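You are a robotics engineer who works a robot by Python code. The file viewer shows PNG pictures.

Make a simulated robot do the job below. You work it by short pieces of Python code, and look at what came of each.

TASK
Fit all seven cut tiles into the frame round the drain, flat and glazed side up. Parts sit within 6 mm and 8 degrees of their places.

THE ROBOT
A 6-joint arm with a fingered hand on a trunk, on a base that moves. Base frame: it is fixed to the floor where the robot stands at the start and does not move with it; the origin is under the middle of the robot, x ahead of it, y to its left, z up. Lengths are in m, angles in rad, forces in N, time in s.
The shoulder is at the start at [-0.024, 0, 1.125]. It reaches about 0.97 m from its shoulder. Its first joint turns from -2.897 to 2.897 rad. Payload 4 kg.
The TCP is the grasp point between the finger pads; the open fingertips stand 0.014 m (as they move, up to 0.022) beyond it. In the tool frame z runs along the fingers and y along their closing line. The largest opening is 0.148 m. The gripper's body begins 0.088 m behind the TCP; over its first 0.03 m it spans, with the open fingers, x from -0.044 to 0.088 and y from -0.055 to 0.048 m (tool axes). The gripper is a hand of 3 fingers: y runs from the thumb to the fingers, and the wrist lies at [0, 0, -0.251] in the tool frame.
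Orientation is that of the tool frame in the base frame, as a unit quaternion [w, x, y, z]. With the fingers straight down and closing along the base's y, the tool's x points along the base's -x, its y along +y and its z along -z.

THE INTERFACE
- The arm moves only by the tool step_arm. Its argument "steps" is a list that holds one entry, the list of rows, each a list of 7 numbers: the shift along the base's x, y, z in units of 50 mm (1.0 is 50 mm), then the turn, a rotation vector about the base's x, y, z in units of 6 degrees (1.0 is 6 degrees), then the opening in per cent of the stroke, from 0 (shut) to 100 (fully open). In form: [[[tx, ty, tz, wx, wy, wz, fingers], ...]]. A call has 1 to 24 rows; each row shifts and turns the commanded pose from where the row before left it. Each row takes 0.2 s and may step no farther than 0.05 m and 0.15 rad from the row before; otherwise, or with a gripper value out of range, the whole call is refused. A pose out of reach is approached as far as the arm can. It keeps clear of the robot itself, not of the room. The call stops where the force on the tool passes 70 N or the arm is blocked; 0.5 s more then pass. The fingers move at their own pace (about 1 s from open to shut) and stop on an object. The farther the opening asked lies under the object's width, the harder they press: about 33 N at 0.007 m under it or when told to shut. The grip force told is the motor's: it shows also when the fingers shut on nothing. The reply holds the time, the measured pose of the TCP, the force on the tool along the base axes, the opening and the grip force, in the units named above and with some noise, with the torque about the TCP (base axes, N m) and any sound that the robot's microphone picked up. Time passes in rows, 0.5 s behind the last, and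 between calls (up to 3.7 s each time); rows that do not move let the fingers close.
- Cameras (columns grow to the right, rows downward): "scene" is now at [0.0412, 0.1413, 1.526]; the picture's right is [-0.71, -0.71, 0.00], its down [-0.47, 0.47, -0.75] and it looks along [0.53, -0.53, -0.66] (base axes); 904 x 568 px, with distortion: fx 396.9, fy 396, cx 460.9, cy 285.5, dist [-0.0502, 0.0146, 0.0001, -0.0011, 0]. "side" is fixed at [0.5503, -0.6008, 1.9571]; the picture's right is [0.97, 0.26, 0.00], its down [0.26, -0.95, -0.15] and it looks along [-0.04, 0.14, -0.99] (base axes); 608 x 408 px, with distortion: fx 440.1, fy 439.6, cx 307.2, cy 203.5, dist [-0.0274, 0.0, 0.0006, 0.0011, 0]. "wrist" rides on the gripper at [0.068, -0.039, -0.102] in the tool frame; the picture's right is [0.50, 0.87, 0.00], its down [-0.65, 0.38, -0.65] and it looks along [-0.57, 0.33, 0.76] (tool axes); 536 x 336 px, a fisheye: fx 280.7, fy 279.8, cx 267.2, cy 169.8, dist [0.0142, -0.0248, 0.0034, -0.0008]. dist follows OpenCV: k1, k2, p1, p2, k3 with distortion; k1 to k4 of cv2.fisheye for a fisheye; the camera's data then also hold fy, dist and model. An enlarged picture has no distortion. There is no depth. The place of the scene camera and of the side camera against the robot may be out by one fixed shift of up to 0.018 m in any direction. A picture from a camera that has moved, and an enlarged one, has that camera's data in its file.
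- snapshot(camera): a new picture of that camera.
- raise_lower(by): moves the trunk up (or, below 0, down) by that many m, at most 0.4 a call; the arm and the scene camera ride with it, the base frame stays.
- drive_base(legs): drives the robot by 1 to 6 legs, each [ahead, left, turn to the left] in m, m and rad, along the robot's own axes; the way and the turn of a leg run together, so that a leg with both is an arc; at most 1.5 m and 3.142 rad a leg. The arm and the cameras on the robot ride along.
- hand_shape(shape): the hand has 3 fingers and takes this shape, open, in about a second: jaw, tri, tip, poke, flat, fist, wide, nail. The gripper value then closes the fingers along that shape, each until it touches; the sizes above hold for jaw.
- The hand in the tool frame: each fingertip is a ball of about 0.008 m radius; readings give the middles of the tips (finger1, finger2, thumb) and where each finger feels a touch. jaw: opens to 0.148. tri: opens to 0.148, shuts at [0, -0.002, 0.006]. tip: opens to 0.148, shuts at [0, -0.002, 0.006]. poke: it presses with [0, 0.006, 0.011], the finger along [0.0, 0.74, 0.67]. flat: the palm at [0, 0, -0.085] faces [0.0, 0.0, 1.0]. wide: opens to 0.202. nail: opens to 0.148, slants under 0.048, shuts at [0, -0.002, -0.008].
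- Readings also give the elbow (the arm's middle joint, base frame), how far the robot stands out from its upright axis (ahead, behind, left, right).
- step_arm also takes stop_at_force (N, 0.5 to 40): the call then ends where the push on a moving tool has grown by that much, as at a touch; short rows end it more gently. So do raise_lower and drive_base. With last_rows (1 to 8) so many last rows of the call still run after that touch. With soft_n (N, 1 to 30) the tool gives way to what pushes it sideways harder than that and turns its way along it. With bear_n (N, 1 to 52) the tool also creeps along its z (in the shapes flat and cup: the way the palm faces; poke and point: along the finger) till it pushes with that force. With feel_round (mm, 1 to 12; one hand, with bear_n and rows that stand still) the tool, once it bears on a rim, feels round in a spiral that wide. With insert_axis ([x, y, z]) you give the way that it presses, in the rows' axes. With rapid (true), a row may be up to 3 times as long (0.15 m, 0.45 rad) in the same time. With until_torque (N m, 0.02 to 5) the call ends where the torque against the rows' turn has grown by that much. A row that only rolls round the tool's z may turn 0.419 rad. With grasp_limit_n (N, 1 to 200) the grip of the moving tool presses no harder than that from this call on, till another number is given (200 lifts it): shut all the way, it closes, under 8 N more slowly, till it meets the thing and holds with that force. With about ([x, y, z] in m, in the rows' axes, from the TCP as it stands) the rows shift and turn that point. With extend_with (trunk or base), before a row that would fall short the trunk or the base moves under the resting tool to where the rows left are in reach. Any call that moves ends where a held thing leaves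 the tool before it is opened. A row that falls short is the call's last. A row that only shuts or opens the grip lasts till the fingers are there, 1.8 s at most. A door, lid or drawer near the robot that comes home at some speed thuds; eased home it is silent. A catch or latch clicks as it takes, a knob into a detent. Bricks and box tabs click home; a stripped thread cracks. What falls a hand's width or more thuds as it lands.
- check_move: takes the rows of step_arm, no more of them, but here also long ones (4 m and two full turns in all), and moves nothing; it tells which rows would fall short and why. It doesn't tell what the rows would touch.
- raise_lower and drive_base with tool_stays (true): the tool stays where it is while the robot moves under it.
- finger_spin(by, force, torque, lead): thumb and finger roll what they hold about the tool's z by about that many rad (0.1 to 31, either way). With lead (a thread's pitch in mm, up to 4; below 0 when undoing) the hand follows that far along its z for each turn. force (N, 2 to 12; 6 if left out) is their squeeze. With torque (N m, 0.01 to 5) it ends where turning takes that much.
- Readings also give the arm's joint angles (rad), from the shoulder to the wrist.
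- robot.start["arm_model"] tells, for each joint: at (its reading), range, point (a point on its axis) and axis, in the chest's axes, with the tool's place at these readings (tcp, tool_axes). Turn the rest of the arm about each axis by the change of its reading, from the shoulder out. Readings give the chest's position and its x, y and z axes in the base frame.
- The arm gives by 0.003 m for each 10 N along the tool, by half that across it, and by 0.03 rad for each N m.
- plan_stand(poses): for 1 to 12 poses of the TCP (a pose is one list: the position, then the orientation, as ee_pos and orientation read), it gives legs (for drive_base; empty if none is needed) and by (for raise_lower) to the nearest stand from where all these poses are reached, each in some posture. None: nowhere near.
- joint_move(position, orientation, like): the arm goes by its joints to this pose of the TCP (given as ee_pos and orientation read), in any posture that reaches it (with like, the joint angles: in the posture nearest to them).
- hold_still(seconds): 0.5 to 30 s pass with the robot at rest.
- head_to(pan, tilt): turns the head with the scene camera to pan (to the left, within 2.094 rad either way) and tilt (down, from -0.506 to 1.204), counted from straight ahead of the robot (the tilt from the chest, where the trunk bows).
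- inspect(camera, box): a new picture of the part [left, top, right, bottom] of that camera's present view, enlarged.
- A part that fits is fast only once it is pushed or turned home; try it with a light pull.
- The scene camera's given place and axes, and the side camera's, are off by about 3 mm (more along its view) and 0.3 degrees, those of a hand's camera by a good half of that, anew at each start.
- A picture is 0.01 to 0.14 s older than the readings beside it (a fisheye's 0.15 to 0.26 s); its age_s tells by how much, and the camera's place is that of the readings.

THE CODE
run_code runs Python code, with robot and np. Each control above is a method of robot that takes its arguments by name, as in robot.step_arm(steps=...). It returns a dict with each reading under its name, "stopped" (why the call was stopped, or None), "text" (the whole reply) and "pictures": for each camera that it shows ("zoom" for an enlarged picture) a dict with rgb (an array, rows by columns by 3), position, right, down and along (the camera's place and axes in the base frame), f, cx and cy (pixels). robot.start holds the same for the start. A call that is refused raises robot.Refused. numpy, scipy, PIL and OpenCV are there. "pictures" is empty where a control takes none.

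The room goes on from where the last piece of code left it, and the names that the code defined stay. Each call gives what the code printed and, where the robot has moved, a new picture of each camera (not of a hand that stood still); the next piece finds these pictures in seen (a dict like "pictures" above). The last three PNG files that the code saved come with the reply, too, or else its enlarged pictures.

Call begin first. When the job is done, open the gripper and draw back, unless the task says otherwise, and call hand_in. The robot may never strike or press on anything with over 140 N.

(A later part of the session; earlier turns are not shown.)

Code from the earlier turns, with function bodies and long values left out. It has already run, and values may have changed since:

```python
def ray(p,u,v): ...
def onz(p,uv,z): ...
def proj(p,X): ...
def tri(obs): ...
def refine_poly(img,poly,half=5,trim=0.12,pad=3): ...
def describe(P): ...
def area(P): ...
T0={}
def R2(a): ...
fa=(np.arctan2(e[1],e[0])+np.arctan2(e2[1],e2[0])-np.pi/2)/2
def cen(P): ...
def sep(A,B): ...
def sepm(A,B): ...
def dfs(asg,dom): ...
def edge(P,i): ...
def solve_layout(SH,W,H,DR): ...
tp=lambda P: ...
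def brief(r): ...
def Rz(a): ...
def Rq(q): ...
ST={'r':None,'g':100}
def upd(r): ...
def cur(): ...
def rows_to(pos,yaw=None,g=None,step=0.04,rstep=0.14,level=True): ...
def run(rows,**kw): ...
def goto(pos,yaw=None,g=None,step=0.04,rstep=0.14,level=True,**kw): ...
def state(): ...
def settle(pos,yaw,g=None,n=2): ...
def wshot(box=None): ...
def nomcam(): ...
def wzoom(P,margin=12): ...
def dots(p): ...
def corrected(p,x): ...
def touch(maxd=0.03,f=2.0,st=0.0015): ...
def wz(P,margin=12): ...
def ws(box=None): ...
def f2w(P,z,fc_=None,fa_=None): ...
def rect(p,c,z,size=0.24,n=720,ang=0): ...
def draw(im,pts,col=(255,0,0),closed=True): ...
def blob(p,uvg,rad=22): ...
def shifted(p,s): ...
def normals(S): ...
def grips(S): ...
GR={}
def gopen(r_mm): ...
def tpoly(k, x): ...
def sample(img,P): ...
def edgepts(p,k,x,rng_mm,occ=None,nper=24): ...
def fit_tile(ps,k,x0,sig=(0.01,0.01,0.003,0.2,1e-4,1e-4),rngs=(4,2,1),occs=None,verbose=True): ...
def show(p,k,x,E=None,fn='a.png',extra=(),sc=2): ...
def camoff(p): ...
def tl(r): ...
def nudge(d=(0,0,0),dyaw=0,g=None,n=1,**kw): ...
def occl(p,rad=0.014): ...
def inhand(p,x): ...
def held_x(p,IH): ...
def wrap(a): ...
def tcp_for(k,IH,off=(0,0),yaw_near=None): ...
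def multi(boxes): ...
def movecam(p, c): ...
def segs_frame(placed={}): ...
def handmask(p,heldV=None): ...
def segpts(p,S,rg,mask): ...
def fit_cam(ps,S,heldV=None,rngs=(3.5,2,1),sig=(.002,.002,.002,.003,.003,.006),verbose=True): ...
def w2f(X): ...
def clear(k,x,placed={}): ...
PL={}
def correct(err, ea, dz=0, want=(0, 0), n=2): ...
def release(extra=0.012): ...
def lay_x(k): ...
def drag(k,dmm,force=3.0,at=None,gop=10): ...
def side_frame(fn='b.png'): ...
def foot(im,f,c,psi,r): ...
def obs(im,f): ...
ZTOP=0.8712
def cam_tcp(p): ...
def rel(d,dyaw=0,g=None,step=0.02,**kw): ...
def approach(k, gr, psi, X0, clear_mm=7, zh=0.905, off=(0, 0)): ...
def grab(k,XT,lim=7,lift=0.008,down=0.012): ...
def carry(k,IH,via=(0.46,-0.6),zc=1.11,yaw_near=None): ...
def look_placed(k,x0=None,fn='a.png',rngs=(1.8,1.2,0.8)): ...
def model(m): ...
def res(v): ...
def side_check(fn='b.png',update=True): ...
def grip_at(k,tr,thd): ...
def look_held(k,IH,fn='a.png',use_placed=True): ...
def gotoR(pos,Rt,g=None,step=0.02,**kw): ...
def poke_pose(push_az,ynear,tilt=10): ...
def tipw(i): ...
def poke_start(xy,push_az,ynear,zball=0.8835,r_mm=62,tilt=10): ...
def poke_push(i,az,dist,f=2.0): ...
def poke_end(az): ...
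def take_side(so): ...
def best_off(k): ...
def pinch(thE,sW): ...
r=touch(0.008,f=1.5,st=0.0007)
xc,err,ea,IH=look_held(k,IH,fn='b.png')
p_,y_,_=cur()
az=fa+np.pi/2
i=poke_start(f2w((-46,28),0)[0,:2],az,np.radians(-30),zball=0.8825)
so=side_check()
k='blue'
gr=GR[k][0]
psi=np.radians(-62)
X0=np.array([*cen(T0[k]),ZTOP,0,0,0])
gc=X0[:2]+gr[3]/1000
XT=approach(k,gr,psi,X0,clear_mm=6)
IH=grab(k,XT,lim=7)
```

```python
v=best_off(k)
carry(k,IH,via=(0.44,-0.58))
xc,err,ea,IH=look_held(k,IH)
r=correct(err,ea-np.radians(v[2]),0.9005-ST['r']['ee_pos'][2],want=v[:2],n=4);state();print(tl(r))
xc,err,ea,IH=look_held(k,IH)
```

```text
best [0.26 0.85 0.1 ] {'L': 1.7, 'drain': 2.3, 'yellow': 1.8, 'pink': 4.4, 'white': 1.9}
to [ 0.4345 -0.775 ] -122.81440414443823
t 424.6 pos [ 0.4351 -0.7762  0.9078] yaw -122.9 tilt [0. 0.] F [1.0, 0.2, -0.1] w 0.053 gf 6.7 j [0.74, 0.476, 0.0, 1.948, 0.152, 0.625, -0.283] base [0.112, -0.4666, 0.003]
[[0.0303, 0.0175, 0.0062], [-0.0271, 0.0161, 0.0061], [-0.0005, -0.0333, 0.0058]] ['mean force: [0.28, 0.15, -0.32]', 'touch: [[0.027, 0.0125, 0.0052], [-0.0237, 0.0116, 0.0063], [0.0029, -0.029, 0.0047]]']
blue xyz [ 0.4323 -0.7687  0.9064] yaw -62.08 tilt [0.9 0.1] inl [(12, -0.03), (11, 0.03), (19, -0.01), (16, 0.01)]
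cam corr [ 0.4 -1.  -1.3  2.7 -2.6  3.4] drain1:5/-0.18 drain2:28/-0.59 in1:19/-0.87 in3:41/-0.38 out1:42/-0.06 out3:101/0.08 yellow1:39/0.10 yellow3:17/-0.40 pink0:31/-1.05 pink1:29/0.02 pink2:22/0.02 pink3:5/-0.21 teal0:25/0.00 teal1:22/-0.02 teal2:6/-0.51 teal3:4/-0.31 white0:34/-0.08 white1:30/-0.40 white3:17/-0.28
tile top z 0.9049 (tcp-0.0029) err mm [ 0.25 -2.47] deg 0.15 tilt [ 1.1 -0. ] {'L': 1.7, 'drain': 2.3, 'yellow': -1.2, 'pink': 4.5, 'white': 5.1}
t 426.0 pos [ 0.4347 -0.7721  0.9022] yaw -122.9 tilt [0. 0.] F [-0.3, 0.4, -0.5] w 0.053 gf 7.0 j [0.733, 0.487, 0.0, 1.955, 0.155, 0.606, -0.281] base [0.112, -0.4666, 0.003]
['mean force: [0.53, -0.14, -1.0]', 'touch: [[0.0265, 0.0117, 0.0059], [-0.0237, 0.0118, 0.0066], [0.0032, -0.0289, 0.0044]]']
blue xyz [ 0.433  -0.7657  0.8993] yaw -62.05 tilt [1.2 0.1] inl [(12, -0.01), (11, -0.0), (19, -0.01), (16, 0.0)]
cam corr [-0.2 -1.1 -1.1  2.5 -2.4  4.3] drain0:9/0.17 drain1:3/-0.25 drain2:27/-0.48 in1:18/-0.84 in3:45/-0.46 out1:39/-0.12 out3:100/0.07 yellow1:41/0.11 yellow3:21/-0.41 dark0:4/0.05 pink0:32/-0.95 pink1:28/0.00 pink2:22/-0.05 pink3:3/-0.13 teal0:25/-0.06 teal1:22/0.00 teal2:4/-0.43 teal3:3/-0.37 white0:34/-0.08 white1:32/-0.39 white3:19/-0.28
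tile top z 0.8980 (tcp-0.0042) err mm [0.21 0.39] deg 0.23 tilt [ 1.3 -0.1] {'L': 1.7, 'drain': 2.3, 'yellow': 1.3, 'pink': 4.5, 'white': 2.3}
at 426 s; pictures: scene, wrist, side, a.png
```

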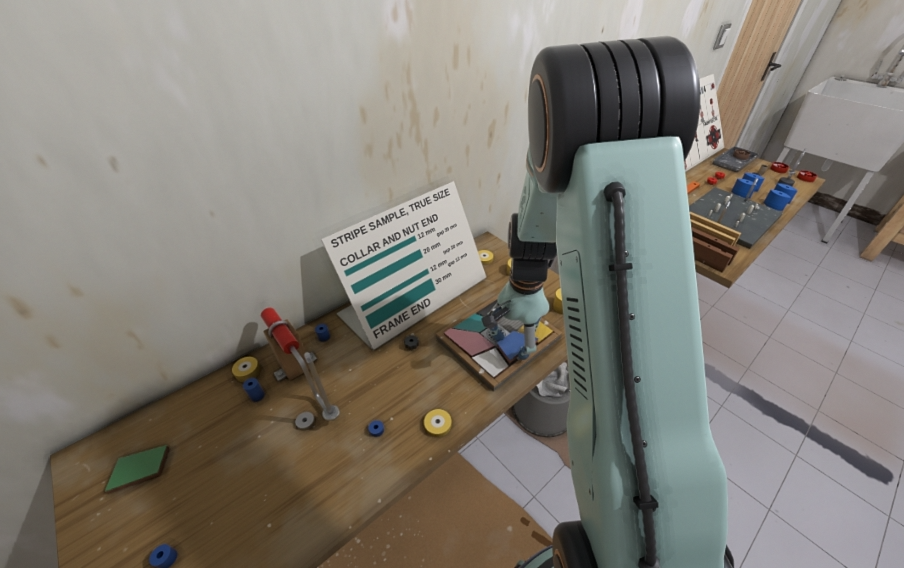

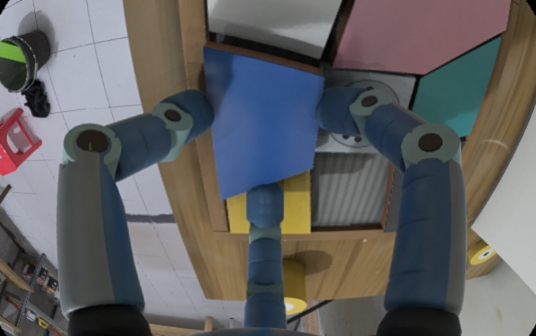

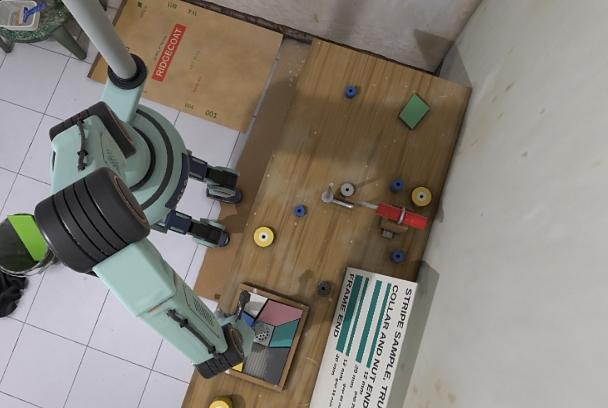

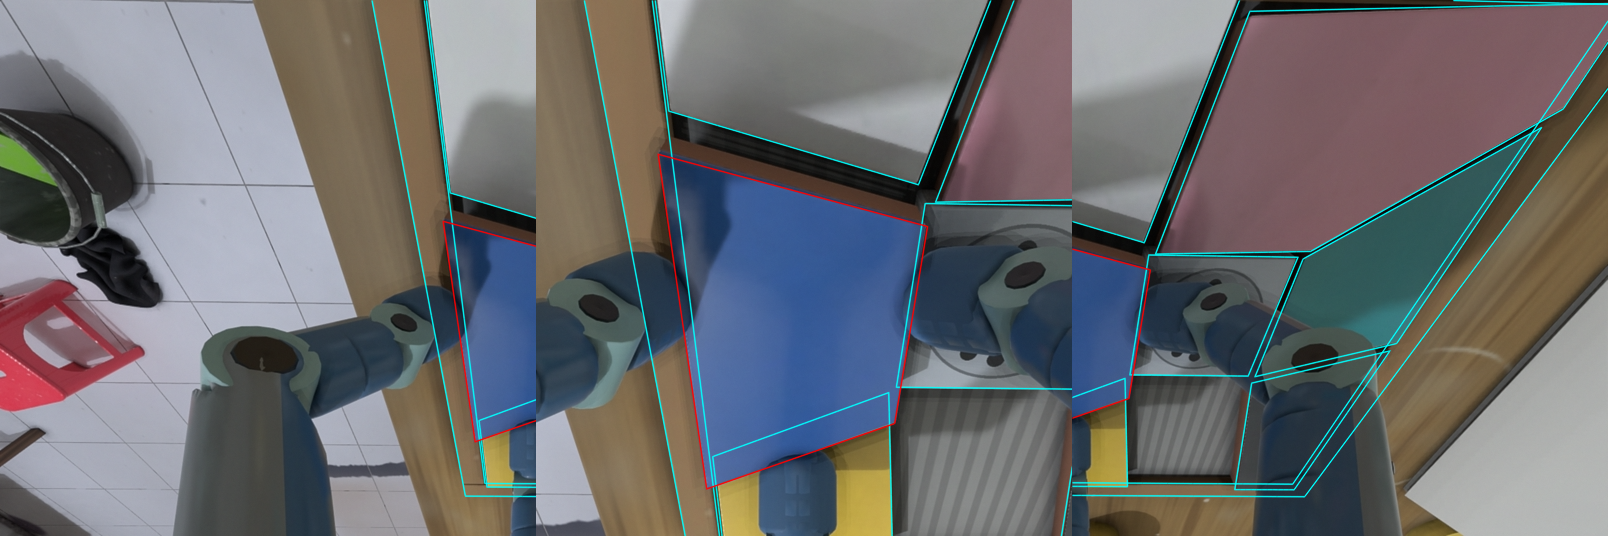

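```python
r=correct(err,ea-np.radians(v[2]),0,want=(0.3,1.0))
r=touch(0.009,f=1.5,st=0.0007);print(r['stopped'],r['ft_force'],tl(r));state()
xc,err,ea,IH=look_held(k,IH,fn='b.png')
if min(clear(k,xc,PL).values())>1.0:
    nudge((0,0,0.0005));release(0.010);nudge((0,0,0.025),n=3);nudge(g=75,n=2)
    PL[k]=look_placed(k)
```

```text
stopped in row 8: the force on the tool changed by as much as was asked; the commanded pose now lies on the row's line, as far along as the tool got [0.2, -0.2, 0.5] ['touch: [[0.0276, 0.0123, 0.0061], [-0.025, 0.0116, 0.0084], [0.0034, -0.029, 0.0048]]']
t 429.1 pos [ 0.4355 -0.7723  0.8964] yaw -122.9 tilt [ 0.11 -0.2 ] F [0.2, -0.2, 0.5] w 0.0529 gf 6.8 j [0.73, 0.496, 0.0, 1.958, 0.157, 0.592, -0.281] base [0.112, -0.4666, 0.003]
blue xyz [ 0.4328 -0.7644  0.8944] yaw -62.02 tilt [1.1 0.1] inl [(12, -0.0), (10, 0.02), (19, -0.01), (16, -0.0)]
cam corr [ 0.2 -1.2 -1.1  3.1 -2.5  2.7] drain0:16/0.03 drain2:27/-0.29 in1:15/-0.87 in3:47/-0.51 out1:38/-0.03 out3:100/0.11 yellow1:43/0.11 yellow3:23/-0.28 dark0:4/0.24 dark1:3/-0.10 pink0:33/-0.79 pink1:28/-0.17 pink2:22/-0.10 pink4:13/-0.29 teal0:25/0.04 teal1:22/0.02 teal2:3/-0.55 teal3:3/-0.32 white1:32/-0.46 white3:20/-0.31
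tile top z 0.8930 (tcp-0.0034) err mm [0.27 1.74] deg 0.17 tilt [ 1.3 -0. ] {'L': 1.8, 'drain': 2.3, 'yellow': 2.6, 'pink': 4.4, 'white': 1.0}
at 429 s; pictures: scene, wrist, side, b.png
```

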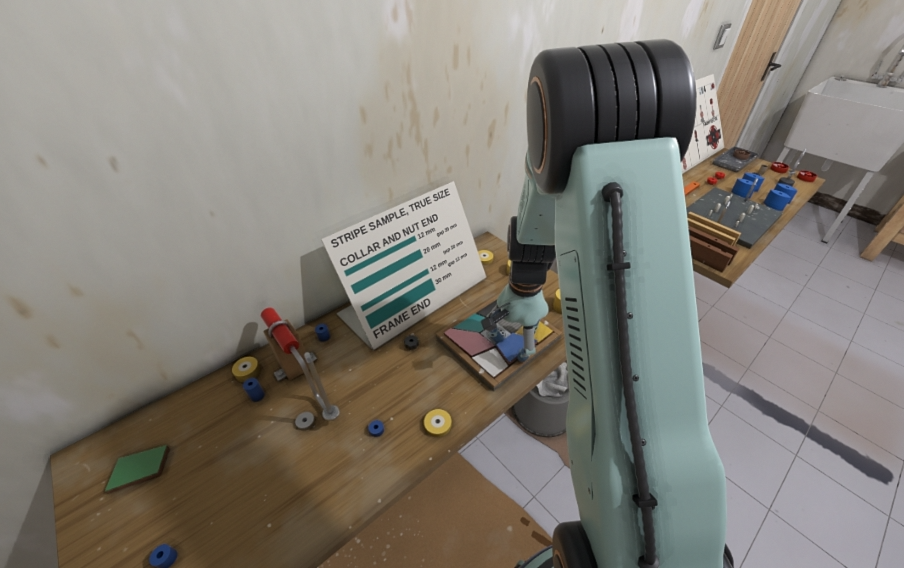

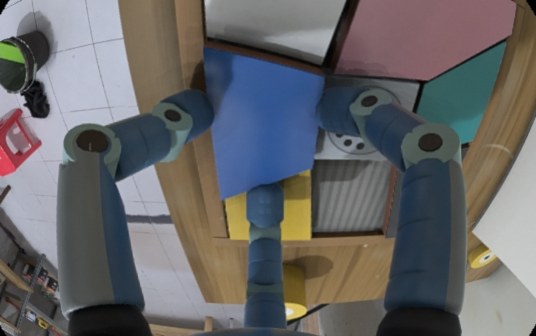

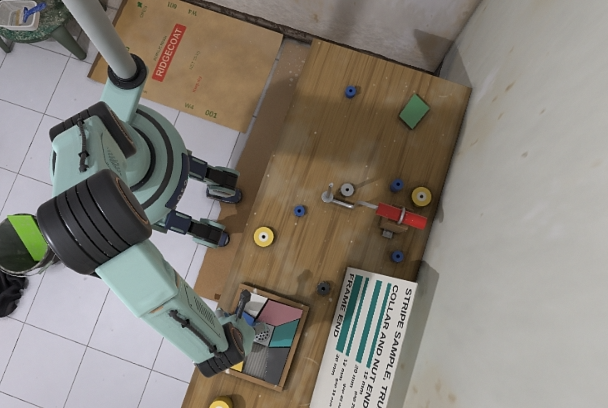

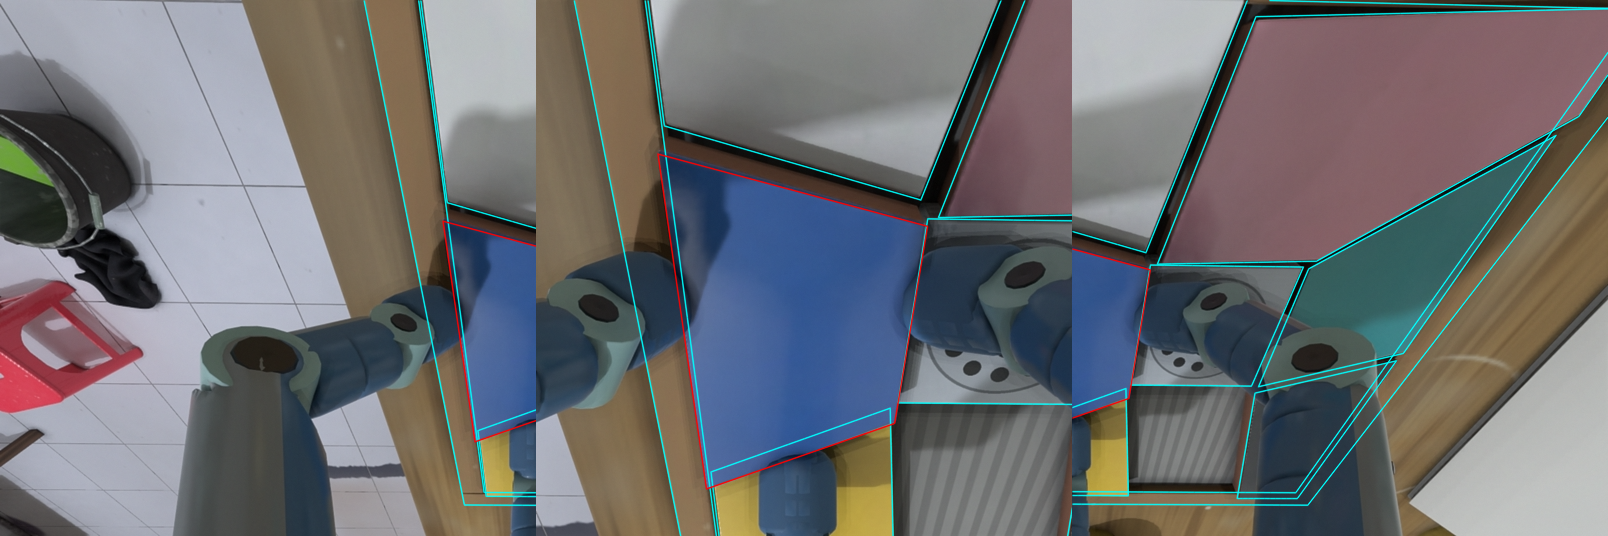

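```python
r=correct(err,0,0.0005,want=(0.3,1.2))
xc,err,ea,IH=look_held(k,IH,fn=None)
if min(clear(k,xc,PL).values())>0.9:
    release(0.010);nudge((0,0,0.025),n=3);nudge(g=75,n=2)
    PL[k]=look_placed(k)
```

```text
blue xyz [ 0.4336 -0.7653  0.8955] yaw -61.83 tilt [0.8 0.2] inl [(12, 0.0), (10, -0.0), (19, -0.0), (16, -0.0)]
cam corr [ 0.1 -1.1 -2.2  4.3 -3.6  1.2] drain0:16/0.17 drain2:27/-0.37 in1:15/-0.85 in3:46/-0.59 out1:37/-0.11 out3:100/0.10 yellow1:43/0.10 yellow3:22/-0.28 dark0:4/0.05 dark1:3/-0.16 pink0:33/-0.88 pink1:28/-0.10 pink2:22/-0.07 teal0:25/-0.04 teal1:22/0.07 teal3:3/-0.34 white1:32/-0.36 white3:19/-0.40
tile top z 0.8929 (tcp-0.0047) err mm [0.93 1.06] deg 0.27 tilt [1. 0.] {'L': 2.4, 'drain': 1.6, 'yellow': 1.6, 'pink': 3.8, 'white': 1.5}
['mean force: [-0.15, 0.22, 0.29]']
0.0602 [-0.4, -0.3, -0.2] ['mean force: [-0.48, 0.03, 0.13]']
cam corr [-1.3 -1.4  0.   3.4 -1.6  1.9] drain0:32/0.00 drain2:18/-0.26 drain3:34/0.05 in1:13/-1.00 in2:38/-0.07 in3:48/0.94 out1:22/-0.20 out3:127/0.08 yellow1:46/0.03 yellow3:26/-0.29 dark1:6/-0.09 dark2:28/-0.54 pink0:30/-0.94 pink1:18/-0.12 pink2:17/-0.06 pink3:6/-0.04 pink4:32/-0.10 teal0:10/0.03 teal1:16/0.06 teal3:4/0.05 white1:29/-0.42 white3:17/-0.37
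blue xyz [ 0.4328 -0.7689  0.8828] yaw 298.57 tilt [ 0.5 -1.2] inl [(23, -0.0), (23, 0.0), (0, None), (24, -0.01)]
top z 0.8828 err [-0.24 -1.94] deg 0.60 corner z [-0.9  0.3  0.8 -0.1] {'L': 1.0, 'drain': 2.6, 'yellow': -0.8, 'pink': 5.2, 'white': 4.6}
at 434 s; pictures: scene, wrist, side, a.png
```

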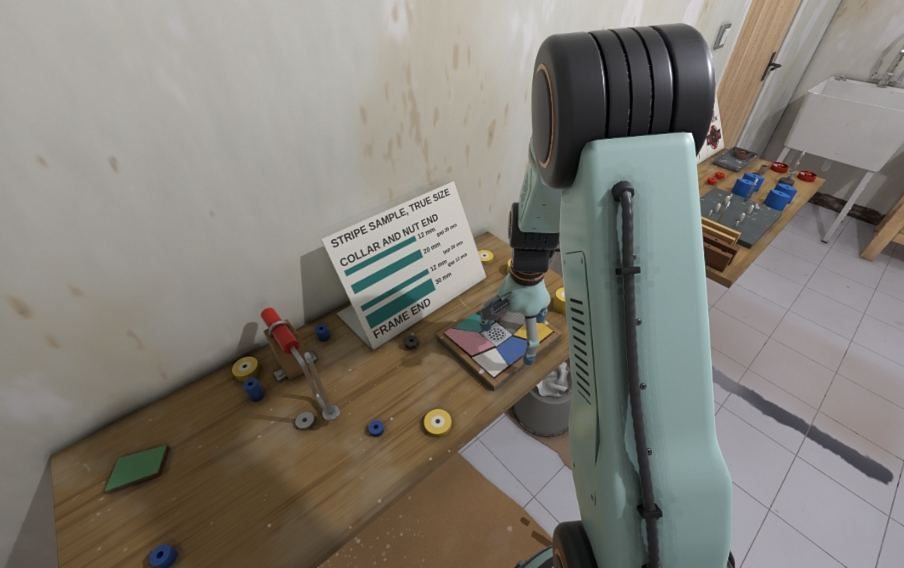

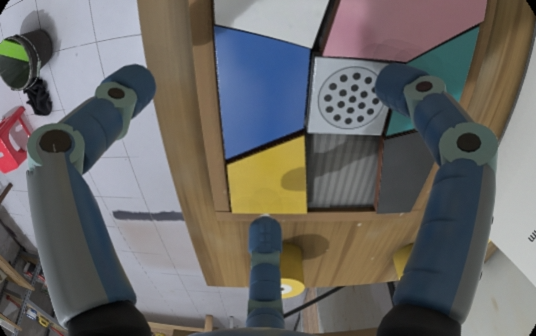

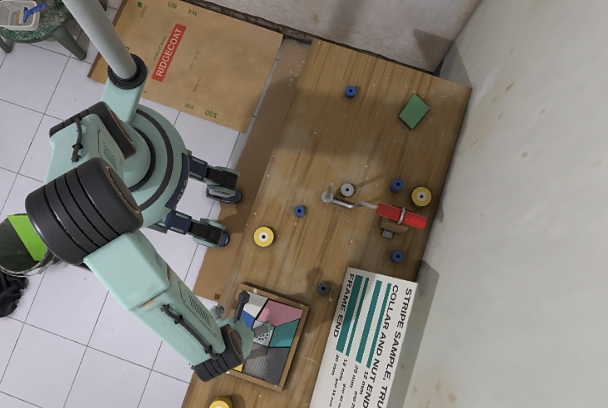

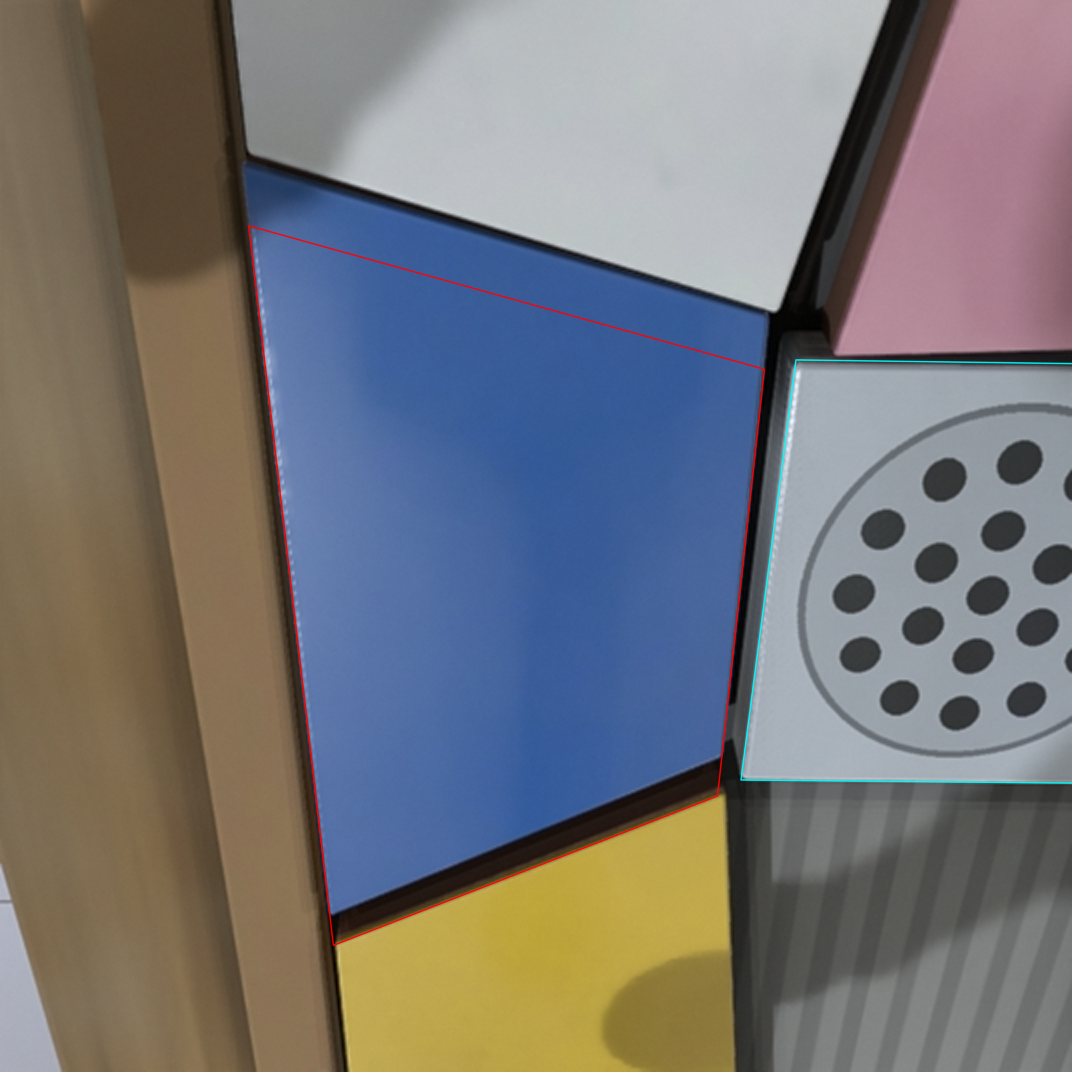

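```python
x0=lay_x(k);x0[:2]+=R2(fa)@[0,0.0023];del PL[k]
PL[k]=look_placed(k,x0,rngs=(1.2,0.9,0.7))
p_,y_,_=cur();goto([*p_[:2],0.96],y_)
az=fa+np.pi
i=poke_start(f2w((-7,-56),0)[0,:2],az,np.radians(-60),zball=0.8825)
poke_push(i,az,0.013,f=1.8)
poke_end(az)
goto([0.44,-0.55,1.12],np.radians(-60));goto([0.55,-0.25,1.12],np.radians(-60));upd(robot.hold_still(seconds=0.5))
so=side_check();take_side(so);best_off('green')
```

```text
cam corr [-1.4 -1.4  0.   3.5 -1.7  1.9] drain0:32/-0.00 drain2:18/-0.21 drain3:32/0.05 in1:13/-1.01 in2:38/-0.05 in3:48/0.96 out1:22/-0.15 out3:127/0.08 yellow1:45/0.03 yellow2:12/-0.08 yellow3:25/-0.27 dark1:6/-0.09 dark2:28/-0.27 pink0:31/-0.95 pink1:18/-0.17 pink2:17/-0.13 pink3:6/-0.03 pink4:32/-0.09 teal0:10/0.03 teal1:16/0.05 teal3:4/0.01 white1:30/-0.41 white3:18/-0.39
blue xyz [ 0.4331 -0.7634  0.8828] yaw 298.59 tilt [-0.  -0.8] inl [(24, 0.0), (24, 0.0), (22, 0.02), (24, -0.01)]
top z 0.8828 err [-0.26  3.59] deg 0.62 corner z [-0.4  0.3  0.4 -0.3] {'L': 1.0, 'drain': 2.6, 'yellow': 4.1, 'pink': 5.2, 'white': -0.8}
finger 1 yaw -34.0 None [ -7.2 -56. ] 0.8824 []
!! stopped in row 13: the force on the tool changed by as much as was asked; the commanded pose now lies on the row's line, as far along as the tool got []
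True [-17.3 -53.5] 0.883 [3.1, 0.3, 0.0] ['touch: [-, [-0.0515, 0.0287, 0.0075], -]']
drain off [-0.94 -0.61]
yellow side err [-1.09  1.12] deg -0.24 | wrist [0.39 0.61]
dark side err [ 0.66 -1.21] deg 0.25 | wrist [ 0.37 -1.5 ]
pink side err [ 1.61 -0.12] deg 1.78 | wrist [ 1.32 -0.41]
teal side err [0.35 0.04] deg 0.88 | wrist [ 0.06 -0.26]
white side err [0.19 1.73] deg 0.02 | wrist [-0.09  1.25]
blue side err [-0.16  3.79] deg 0.46 | wrist [-0.26  3.59]
best [-0.63  0.27 -0.01] {'B': 1.5, 'drain': 1.5, 'yellow': 2.3, 'dark': 2.4, 'teal': 3.5, 'blue': 5.0}
at 452 s; pictures: scene, wrist, side, a.png, b.png
```

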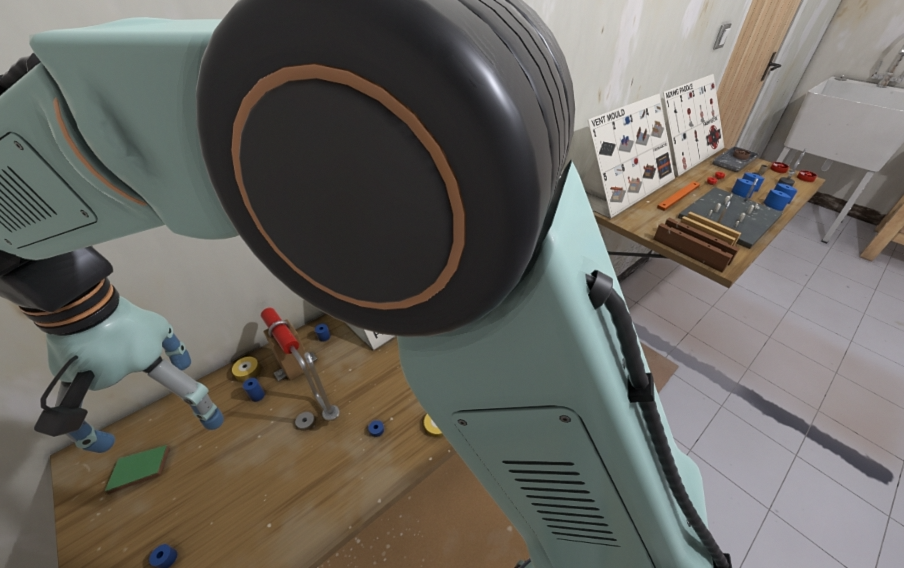

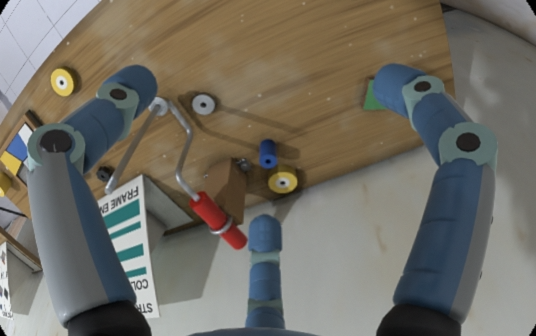

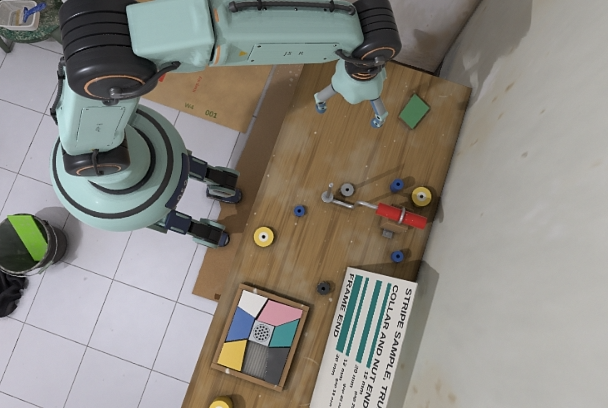

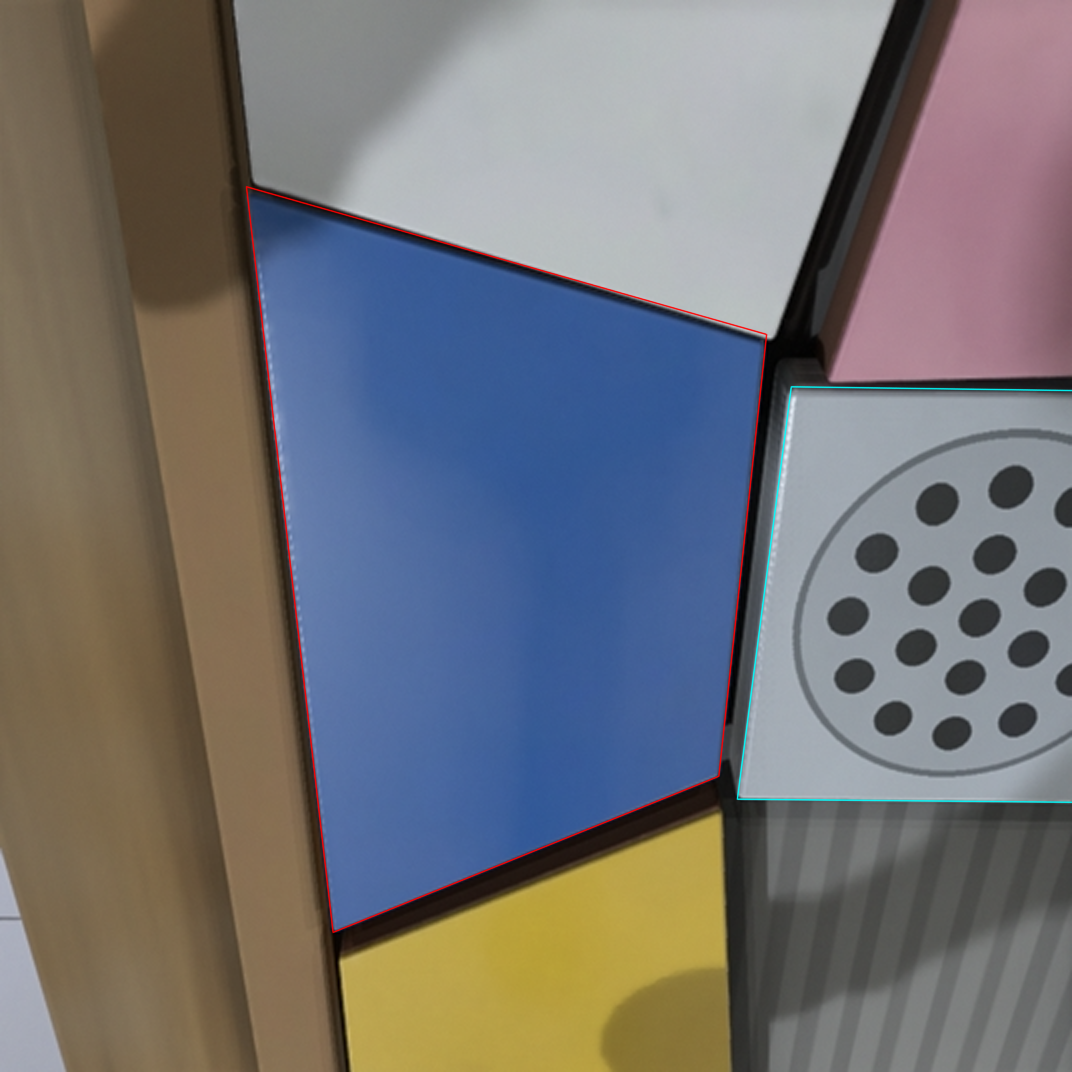

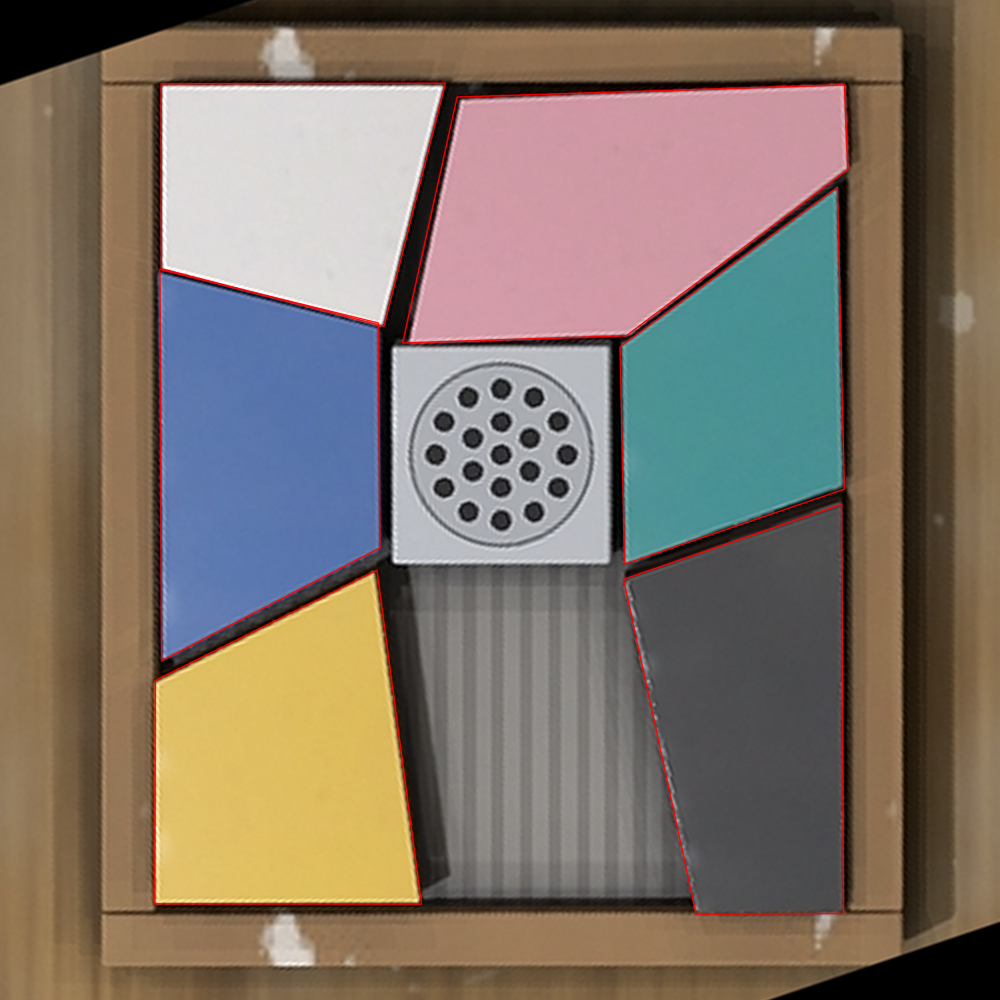

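```python
k='green';gr=GR[k][0];psi=np.radians(-82);X0=np.array([*cen(T0[k]),ZTOP,0,0,0])
r=upd(robot.drive_base(legs=[[0.0,0.10,0]]));print(r['stopped']);state()
gc=X0[:2]+gr[3]/1000
print(robot.check_move(steps=[[rows_to([*gc,0.875],psi,50,step=1,rstep=1)[0]]])['text'])
goto([*gc,1.0],psi,g=gopen(gr[4]+8))
if not ST['bad']:
    XT=approach(k,gr,psi,X0,clear_mm=7)
    IH=grab(k,XT,lim=7)
```

```text
None
t 454.1 pos [ 0.5498 -0.1509  1.1206] yaw -60.3 tilt [0.06 0.1 ] F [-0.5, -0.2, -0.4] w 0.1068 gf 0.0 j [-0.463, 0.262, 0.0, 1.555, -0.063, 1.203, -0.035] base [0.1097, -0.3651, 0.0]
every row is in reach
fingertips at the last pose, as now bent (base frame): [[0.736, -0.072, 0.868], [0.751, -0.178, 0.869], [0.651, -0.139, 0.868]]
green xyz [ 0.7092 -0.1344  0.8719] yaw 0.09 tilt [0. 0.] inl [(19, 0.05), (24, -0.03), (24, 0.01), (19, -0.02)]
line up [-0.9  1.2] 0.1 camoff [ 0.0001 -0.0004  0.0005]
t 458.9 pos [ 0.7129 -0.1284  0.8858] yaw -82.0 tilt [0. 0.] F [0.5, -0.8, 0.2] w 0.0727 gf 0.0 j [-0.365, 0.963, 0.0, 0.974, -0.052, 1.08, 0.25] base [0.1097, -0.3649, 0.0]
touch True [0.7132, -0.1274, 0.876] [0.5, -0.4, 0.9] []
t 463.9 pos [ 0.7133 -0.1274  0.876 ] yaw -82.0 tilt [0. 0.] F [-0.1, 0.3, 0.1] w 0.054 gf 7.3 j [-0.363, 0.981, 0.0, 0.972, -0.054, 1.065, 0.25] base [0.1097, -0.3649, 0.0]
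[[0.0303, 0.0184, 0.0059], [-0.0308, 0.019, 0.0059], [0.0007, -0.0344, 0.0064]] ['mean force: [-0.2, -0.26, 0.17]', 'touch: [[0.0264, 0.0143, 0.0052], [-0.0282, 0.0144, 0.0062], [-0.003, -0.0287, 0.0062]]']
green xyz [ 0.7107 -0.1359  0.873 ] yaw 0.57 tilt [0.1 0. ] inl [(22, 0.01), (16, 0.01), (12, -0.01), (12, 0.01)]
in hand [-0.0057 -0.0036  0.0023] expected z 0.0048
t 465.5 pos [ 0.7133 -0.129   0.8841] yaw -82.0 tilt [-0.09  0.08] F [-0.3, 0.4, -1.4] w 0.0535 gf 7.4 j [-0.363, 0.967, 0.0, 0.976, -0.052, 1.075, 0.248] base [0.1097, -0.3649, 0.0]
[[0.0303, 0.0184, 0.0059], [-0.0308, 0.019, 0.0059], [0.0007, -0.0344, 0.0064]] ['mean force: [-0.13, 0.08, -0.55]', 'touch: [[0.0267, 0.0135, 0.0068], [-0.0282, 0.0131, 0.0061], [-0.0027, -0.0288, 0.0054]]']
green xyz [ 0.7103 -0.1348  0.8808] yaw 0.71 tilt [ 0.6 -0.1] inl [(22, -0.0), (16, 0.01), (10, -0.03), (9, -0.0)]
in hand [-0.0054 -0.0035  0.0024]
at 466 s; pictures: scene, wrist, side, a.png
```

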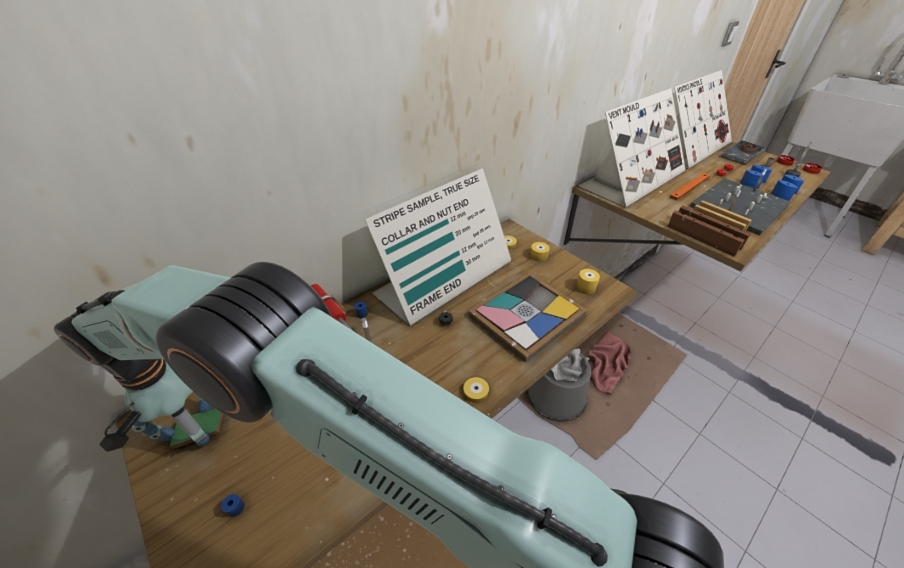

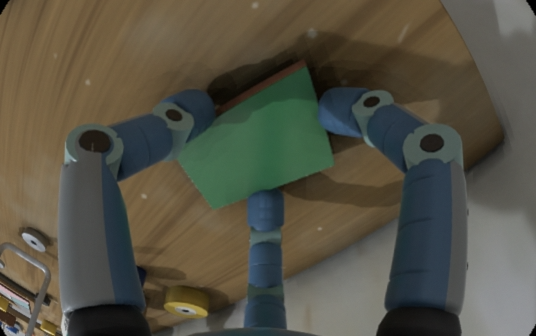

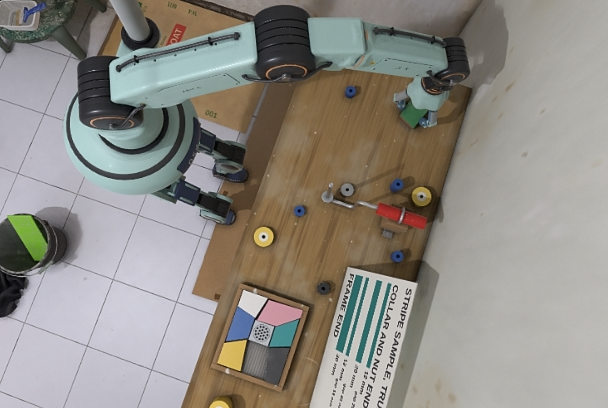

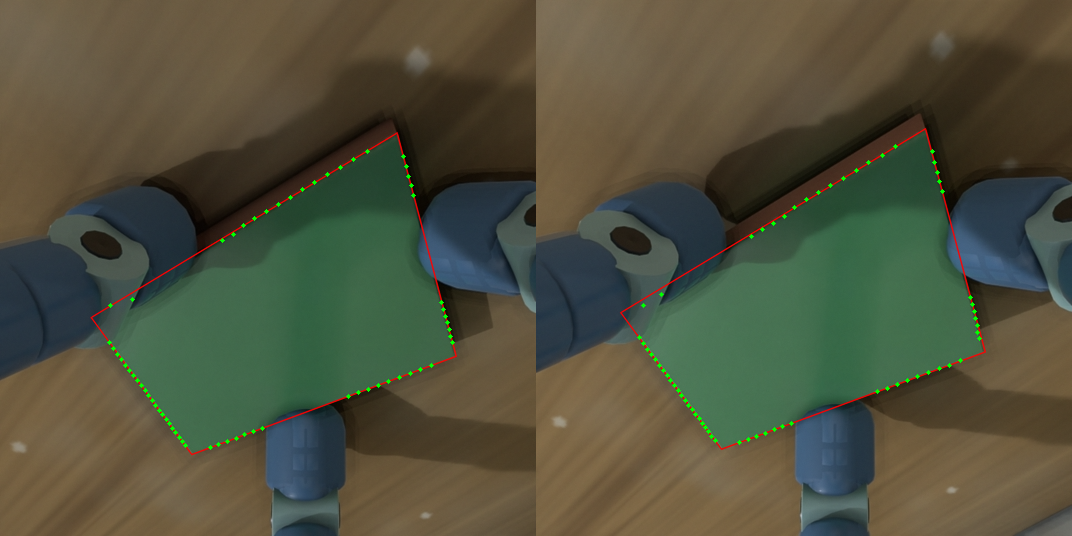

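```python
v=best_off(k)
rel((-0.03,-0.01,0.04),step=0.012);goto([0.60,-0.18,0.95],step=0.02)
carry(k,IH,via=(0.45,-0.6))
xc,err,ea,IH=look_held(k,IH)
r=correct(err,ea-np.radians(v[2]),0.9005-ST['r']['ee_pos'][2],want=v[:2],n=4);state();print(tl(r))
xc,err,ea,IH=look_held(k,IH)
```

```text
best [-0.63  0.27 -0.01] {'B': 1.5, 'drain': 1.5, 'yellow': 2.3, 'dark': 2.4, 'teal': 3.5, 'blue': 5.0}
to [ 0.489  -0.8376] -233.69835518963143
t 479.0 pos [ 0.4899 -0.8372  0.9074] yaw -233.7 tilt [ 0.05 -0.15] F [-0.3, 0.7, -0.7] w 0.0539 gf 6.9 j [0.873, 0.815, 0.0, 1.292, 0.124, 0.953, 1.573] base [0.1097, -0.3649, 0.0]
[[0.0303, 0.0169, 0.0063], [-0.0319, 0.0164, 0.0063], [0.0007, -0.0344, 0.0064]] ['mean force: [0.08, -0.03, -0.55]', 'touch: [[0.0248, 0.0128, 0.0062], [-0.0293, 0.0128, 0.006], [-0.0032, -0.0306, 0.0056]]']
green xyz [ 0.4889 -0.8311  0.9053] yaw -151.34 tilt [-0.2 -1. ] inl [(19, 0.0), (15, -0.02), (13, -0.0), (12, -0.01)]
cam corr [-0.8  1.2 -2.8  1.9 -4.   1. ] drain3:20/0.16 in0:62/-0.60 in1:84/-0.57 out0:83/-0.01 out1:78/0.05 out2:17/-0.40 out3:10/0.01 yellow0:32/-1.00 yellow3:13/-0.02 dark0:47/-0.03 dark1:8/0.10 dark2:30/-0.08 dark3:21/-0.72 pink2:12/0.05 pink3:6/-0.15 pink4:17/-0.18 teal0:25/-0.34 teal1:12/-0.15 teal3:8/-0.43 white0:7/-0.61 blue1:22/-0.15 blue2:7/0.68
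tile top z 0.9023 (tcp-0.0051) err mm [-0.24  1.37] deg -0.27 tilt [-0.1 -1.3] {'B': 2.4, 'drain': 0.3, 'yellow': 3.1, 'dark': 1.8, 'teal': 2.7, 'blue': 4.2}
t 480.3 pos [ 0.4885 -0.8391  0.9011] yaw -233.3 tilt [-0.05 -0.1 ] F [0.1, 0.2, 0.1] w 0.0539 gf 7.1 j [0.873, 0.826, 0.0, 1.288, 0.124, 0.944, 1.562] base [0.1097, -0.3649, 0.0]
['mean force: [-0.21, -0.12, -0.72]', 'touch: [[0.0247, 0.0139, 0.0061], [-0.0291, 0.0129, 0.0055], [-0.0034, -0.03, 0.0069]]']
green xyz [ 0.4886 -0.832   0.8985] yaw -150.78 tilt [-0.1 -0.9] inl [(20, -0.01), (15, -0.01), (12, 0.0), (12, -0.0)]
cam corr [-0.8  0.6 -2.7  3.2 -4.2 -0.1] drain3:22/0.17 in0:60/-0.58 in1:84/-0.67 out0:81/-0.01 out1:79/-0.02 out2:19/-0.43 yellow0:37/-1.02 yellow2:3/0.32 dark0:46/-0.03 dark1:7/0.04 dark2:14/-0.15 dark3:21/-0.81 pink2:11/0.04 pink3:6/-0.17 pink4:19/-0.11 teal0:25/-0.33 teal1:11/-0.11 teal3:7/-0.44 white0:3/-0.62 blue0:5/-0.31 blue1:24/-0.17
tile top z 0.8956 (tcp-0.0055) err mm [-0.41  0.05] deg 0.22 tilt [ 0.1 -1.2] {'B': 1.2, 'drain': 1.9, 'yellow': 2.4, 'dark': 2.1, 'teal': 3.5, 'blue': 5.4}
at 480 s; pictures: scene, wrist, side, a.png
```

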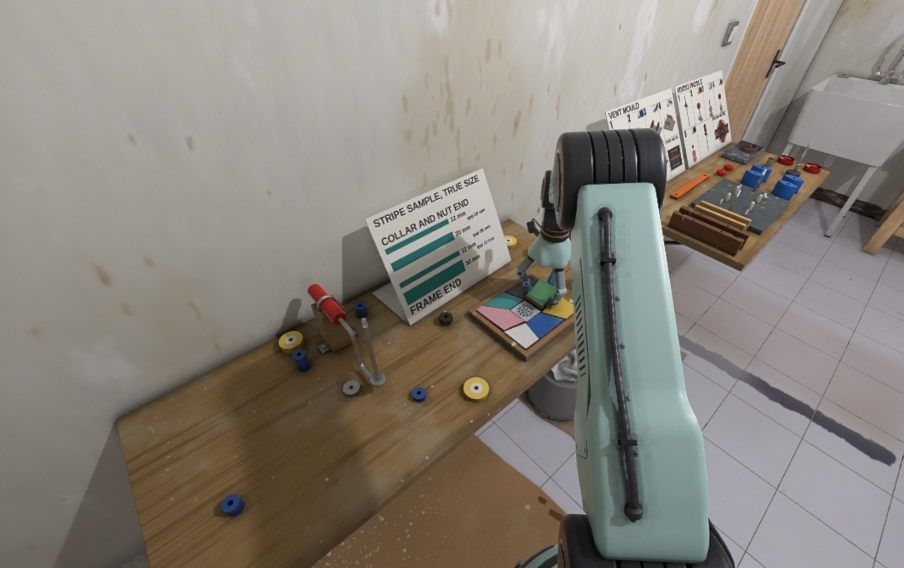

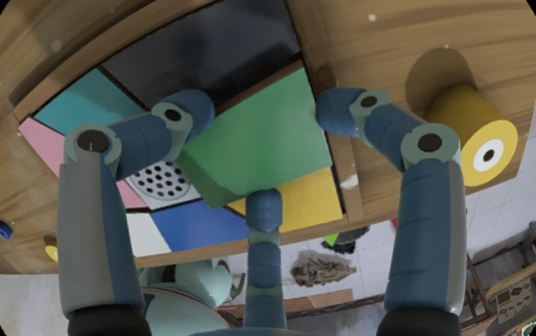

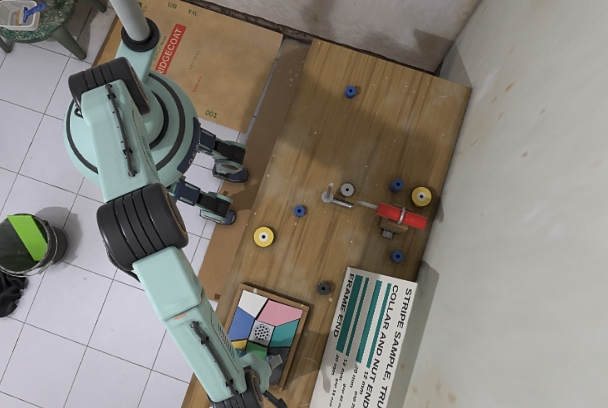

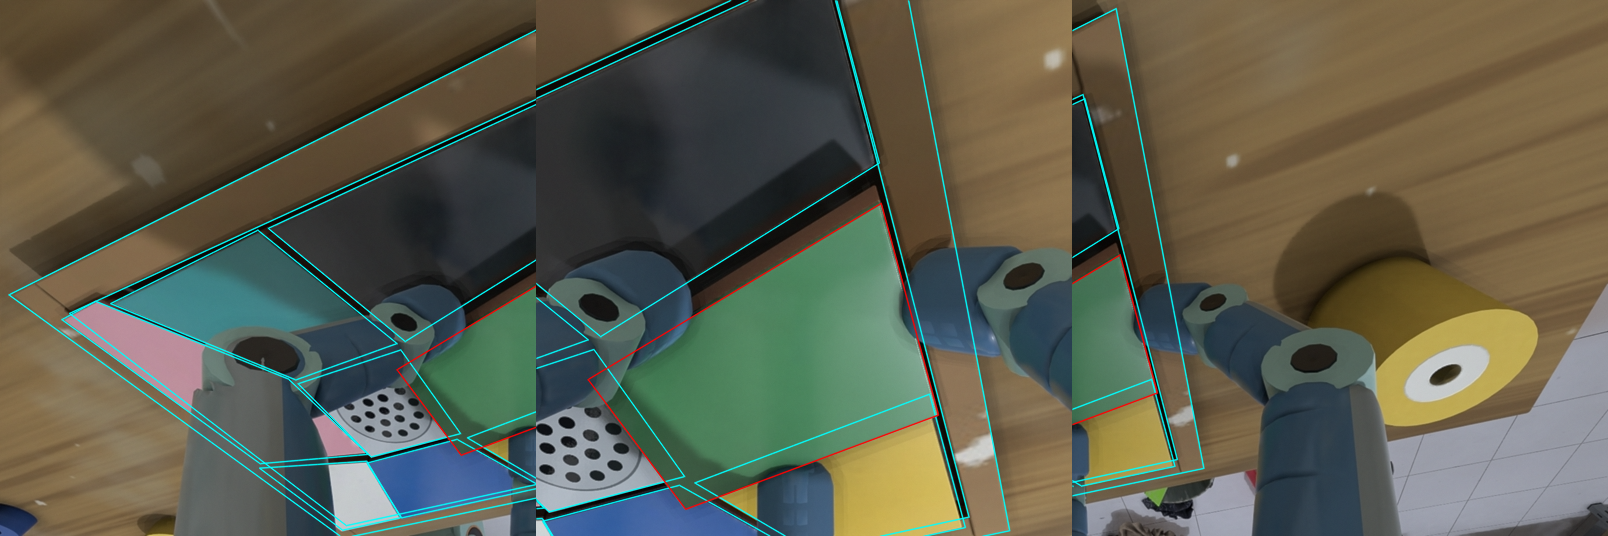

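```python
r=touch(0.009,f=1.5,st=0.0007);print(r['stopped'],r['ft_force'],tl(r));state()
nudge((0,0,0.0007));nudge(n=2,grasp_limit_n=4.5)
xc,err,ea,IH=look_held(k,IH,fn='b.png');cl=clear(k,xc,PL)
if cl['B']>0.7 and min(b_ for a_,b_ in cl.items() if a_!='B')>1.2:
    release(0.010);nudge((0,0,0.025),n=3);nudge(g=75,n=2)
    PL[k]=look_placed(k,rngs=(1.5,1,0.8))
```

```text
stopped in row 8: the force on the tool changed by as much as was asked; the commanded pose now lies on the row's line, as far along as the tool got [-0.3, 0.4, 0.4] ['touch: [[0.0247, 0.0131, 0.0057], [-0.0287, 0.0129, 0.0068], [-0.0036, -0.03, 0.0056]]']
t 482.4 pos [ 0.4907 -0.8384  0.8971] yaw -233.3 tilt [-0.05 -0.1 ] F [-0.3, 0.4, 0.4] w 0.0542 gf 6.6 j [0.871, 0.833, 0.0, 1.288, 0.124, 0.939, 1.564] base [0.1097, -0.3649, 0.0]
green xyz [ 0.4879 -0.8316  0.8946] yaw -151.25 tilt [-0.5 -0.7] inl [(18, 0.04), (15, -0.01), (12, -0.0), (12, -0.0)]
cam corr [-0.3  0.3 -2.6  3.8 -4.3  0.3] drain3:24/0.13 in0:61/-0.50 in1:83/-0.71 out0:73/0.00 out1:79/0.01 out2:21/-0.44 yellow0:40/-1.00 yellow2:5/0.20 dark0:46/0.02 dark1:7/0.01 dark3:21/-0.74 pink2:12/0.07 pink3:6/-0.21 pink4:21/-0.12 teal0:25/-0.30 teal1:11/-0.07 teal3:7/-0.41 blue0:8/-0.20 blue1:25/-0.12
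tile top z 0.8918 (tcp-0.0061) err mm [-0.58  0.1 ] deg -0.22 tilt [-0.3 -1. ] {'B': 1.2, 'drain': 1.6, 'yellow': 2.5, 'dark': 2.4, 'teal': 3.4, 'blue': 5.2}
['mean force: [-0.08, -0.11, -0.56]']
0.0635 [-0.2, 0.4, 0.4] ['mean force: [0.21, 0.06, 0.0]']
cam corr [-1.2  0.3 -2.5  1.1 -2.1  1.4] drain0:14/-0.00 drain1:24/-0.27 drain2:18/-0.54 drain3:34/-0.02 in0:63/-0.18 in1:41/-0.69 out0:125/-0.03 out1:53/-0.02 yellow0:44/-0.92 yellow1:33/-0.07 yellow2:29/0.08 dark0:39/-0.01 dark1:3/0.09 dark3:18/-0.93 pink0:10/-0.83 pink1:19/0.16 teal2:12/-0.19 teal3:4/0.04 white0:20/-0.16 white1:10/-0.19 blue0:28/-0.07 blue1:36/0.10 blue2:20/-0.01
green xyz [ 0.4886 -0.8292  0.8826] yaw -150.70 tilt [ 0.3 -2.3] inl [(15, 0.09), (24, -0.02), (24, 0.01), (24, -0.01)]
top z 0.8826 err [-0.18  1.97] deg 0.31 corner z [ 0.8 -1.2 -1.4  0.8] {'B': 3.1, 'drain': -0.0, 'yellow': 2.8, 'dark': 1.4, 'teal': 2.9, 'blue': 3.8}
at 487 s; pictures: scene, wrist, side, b.png, a.png
```

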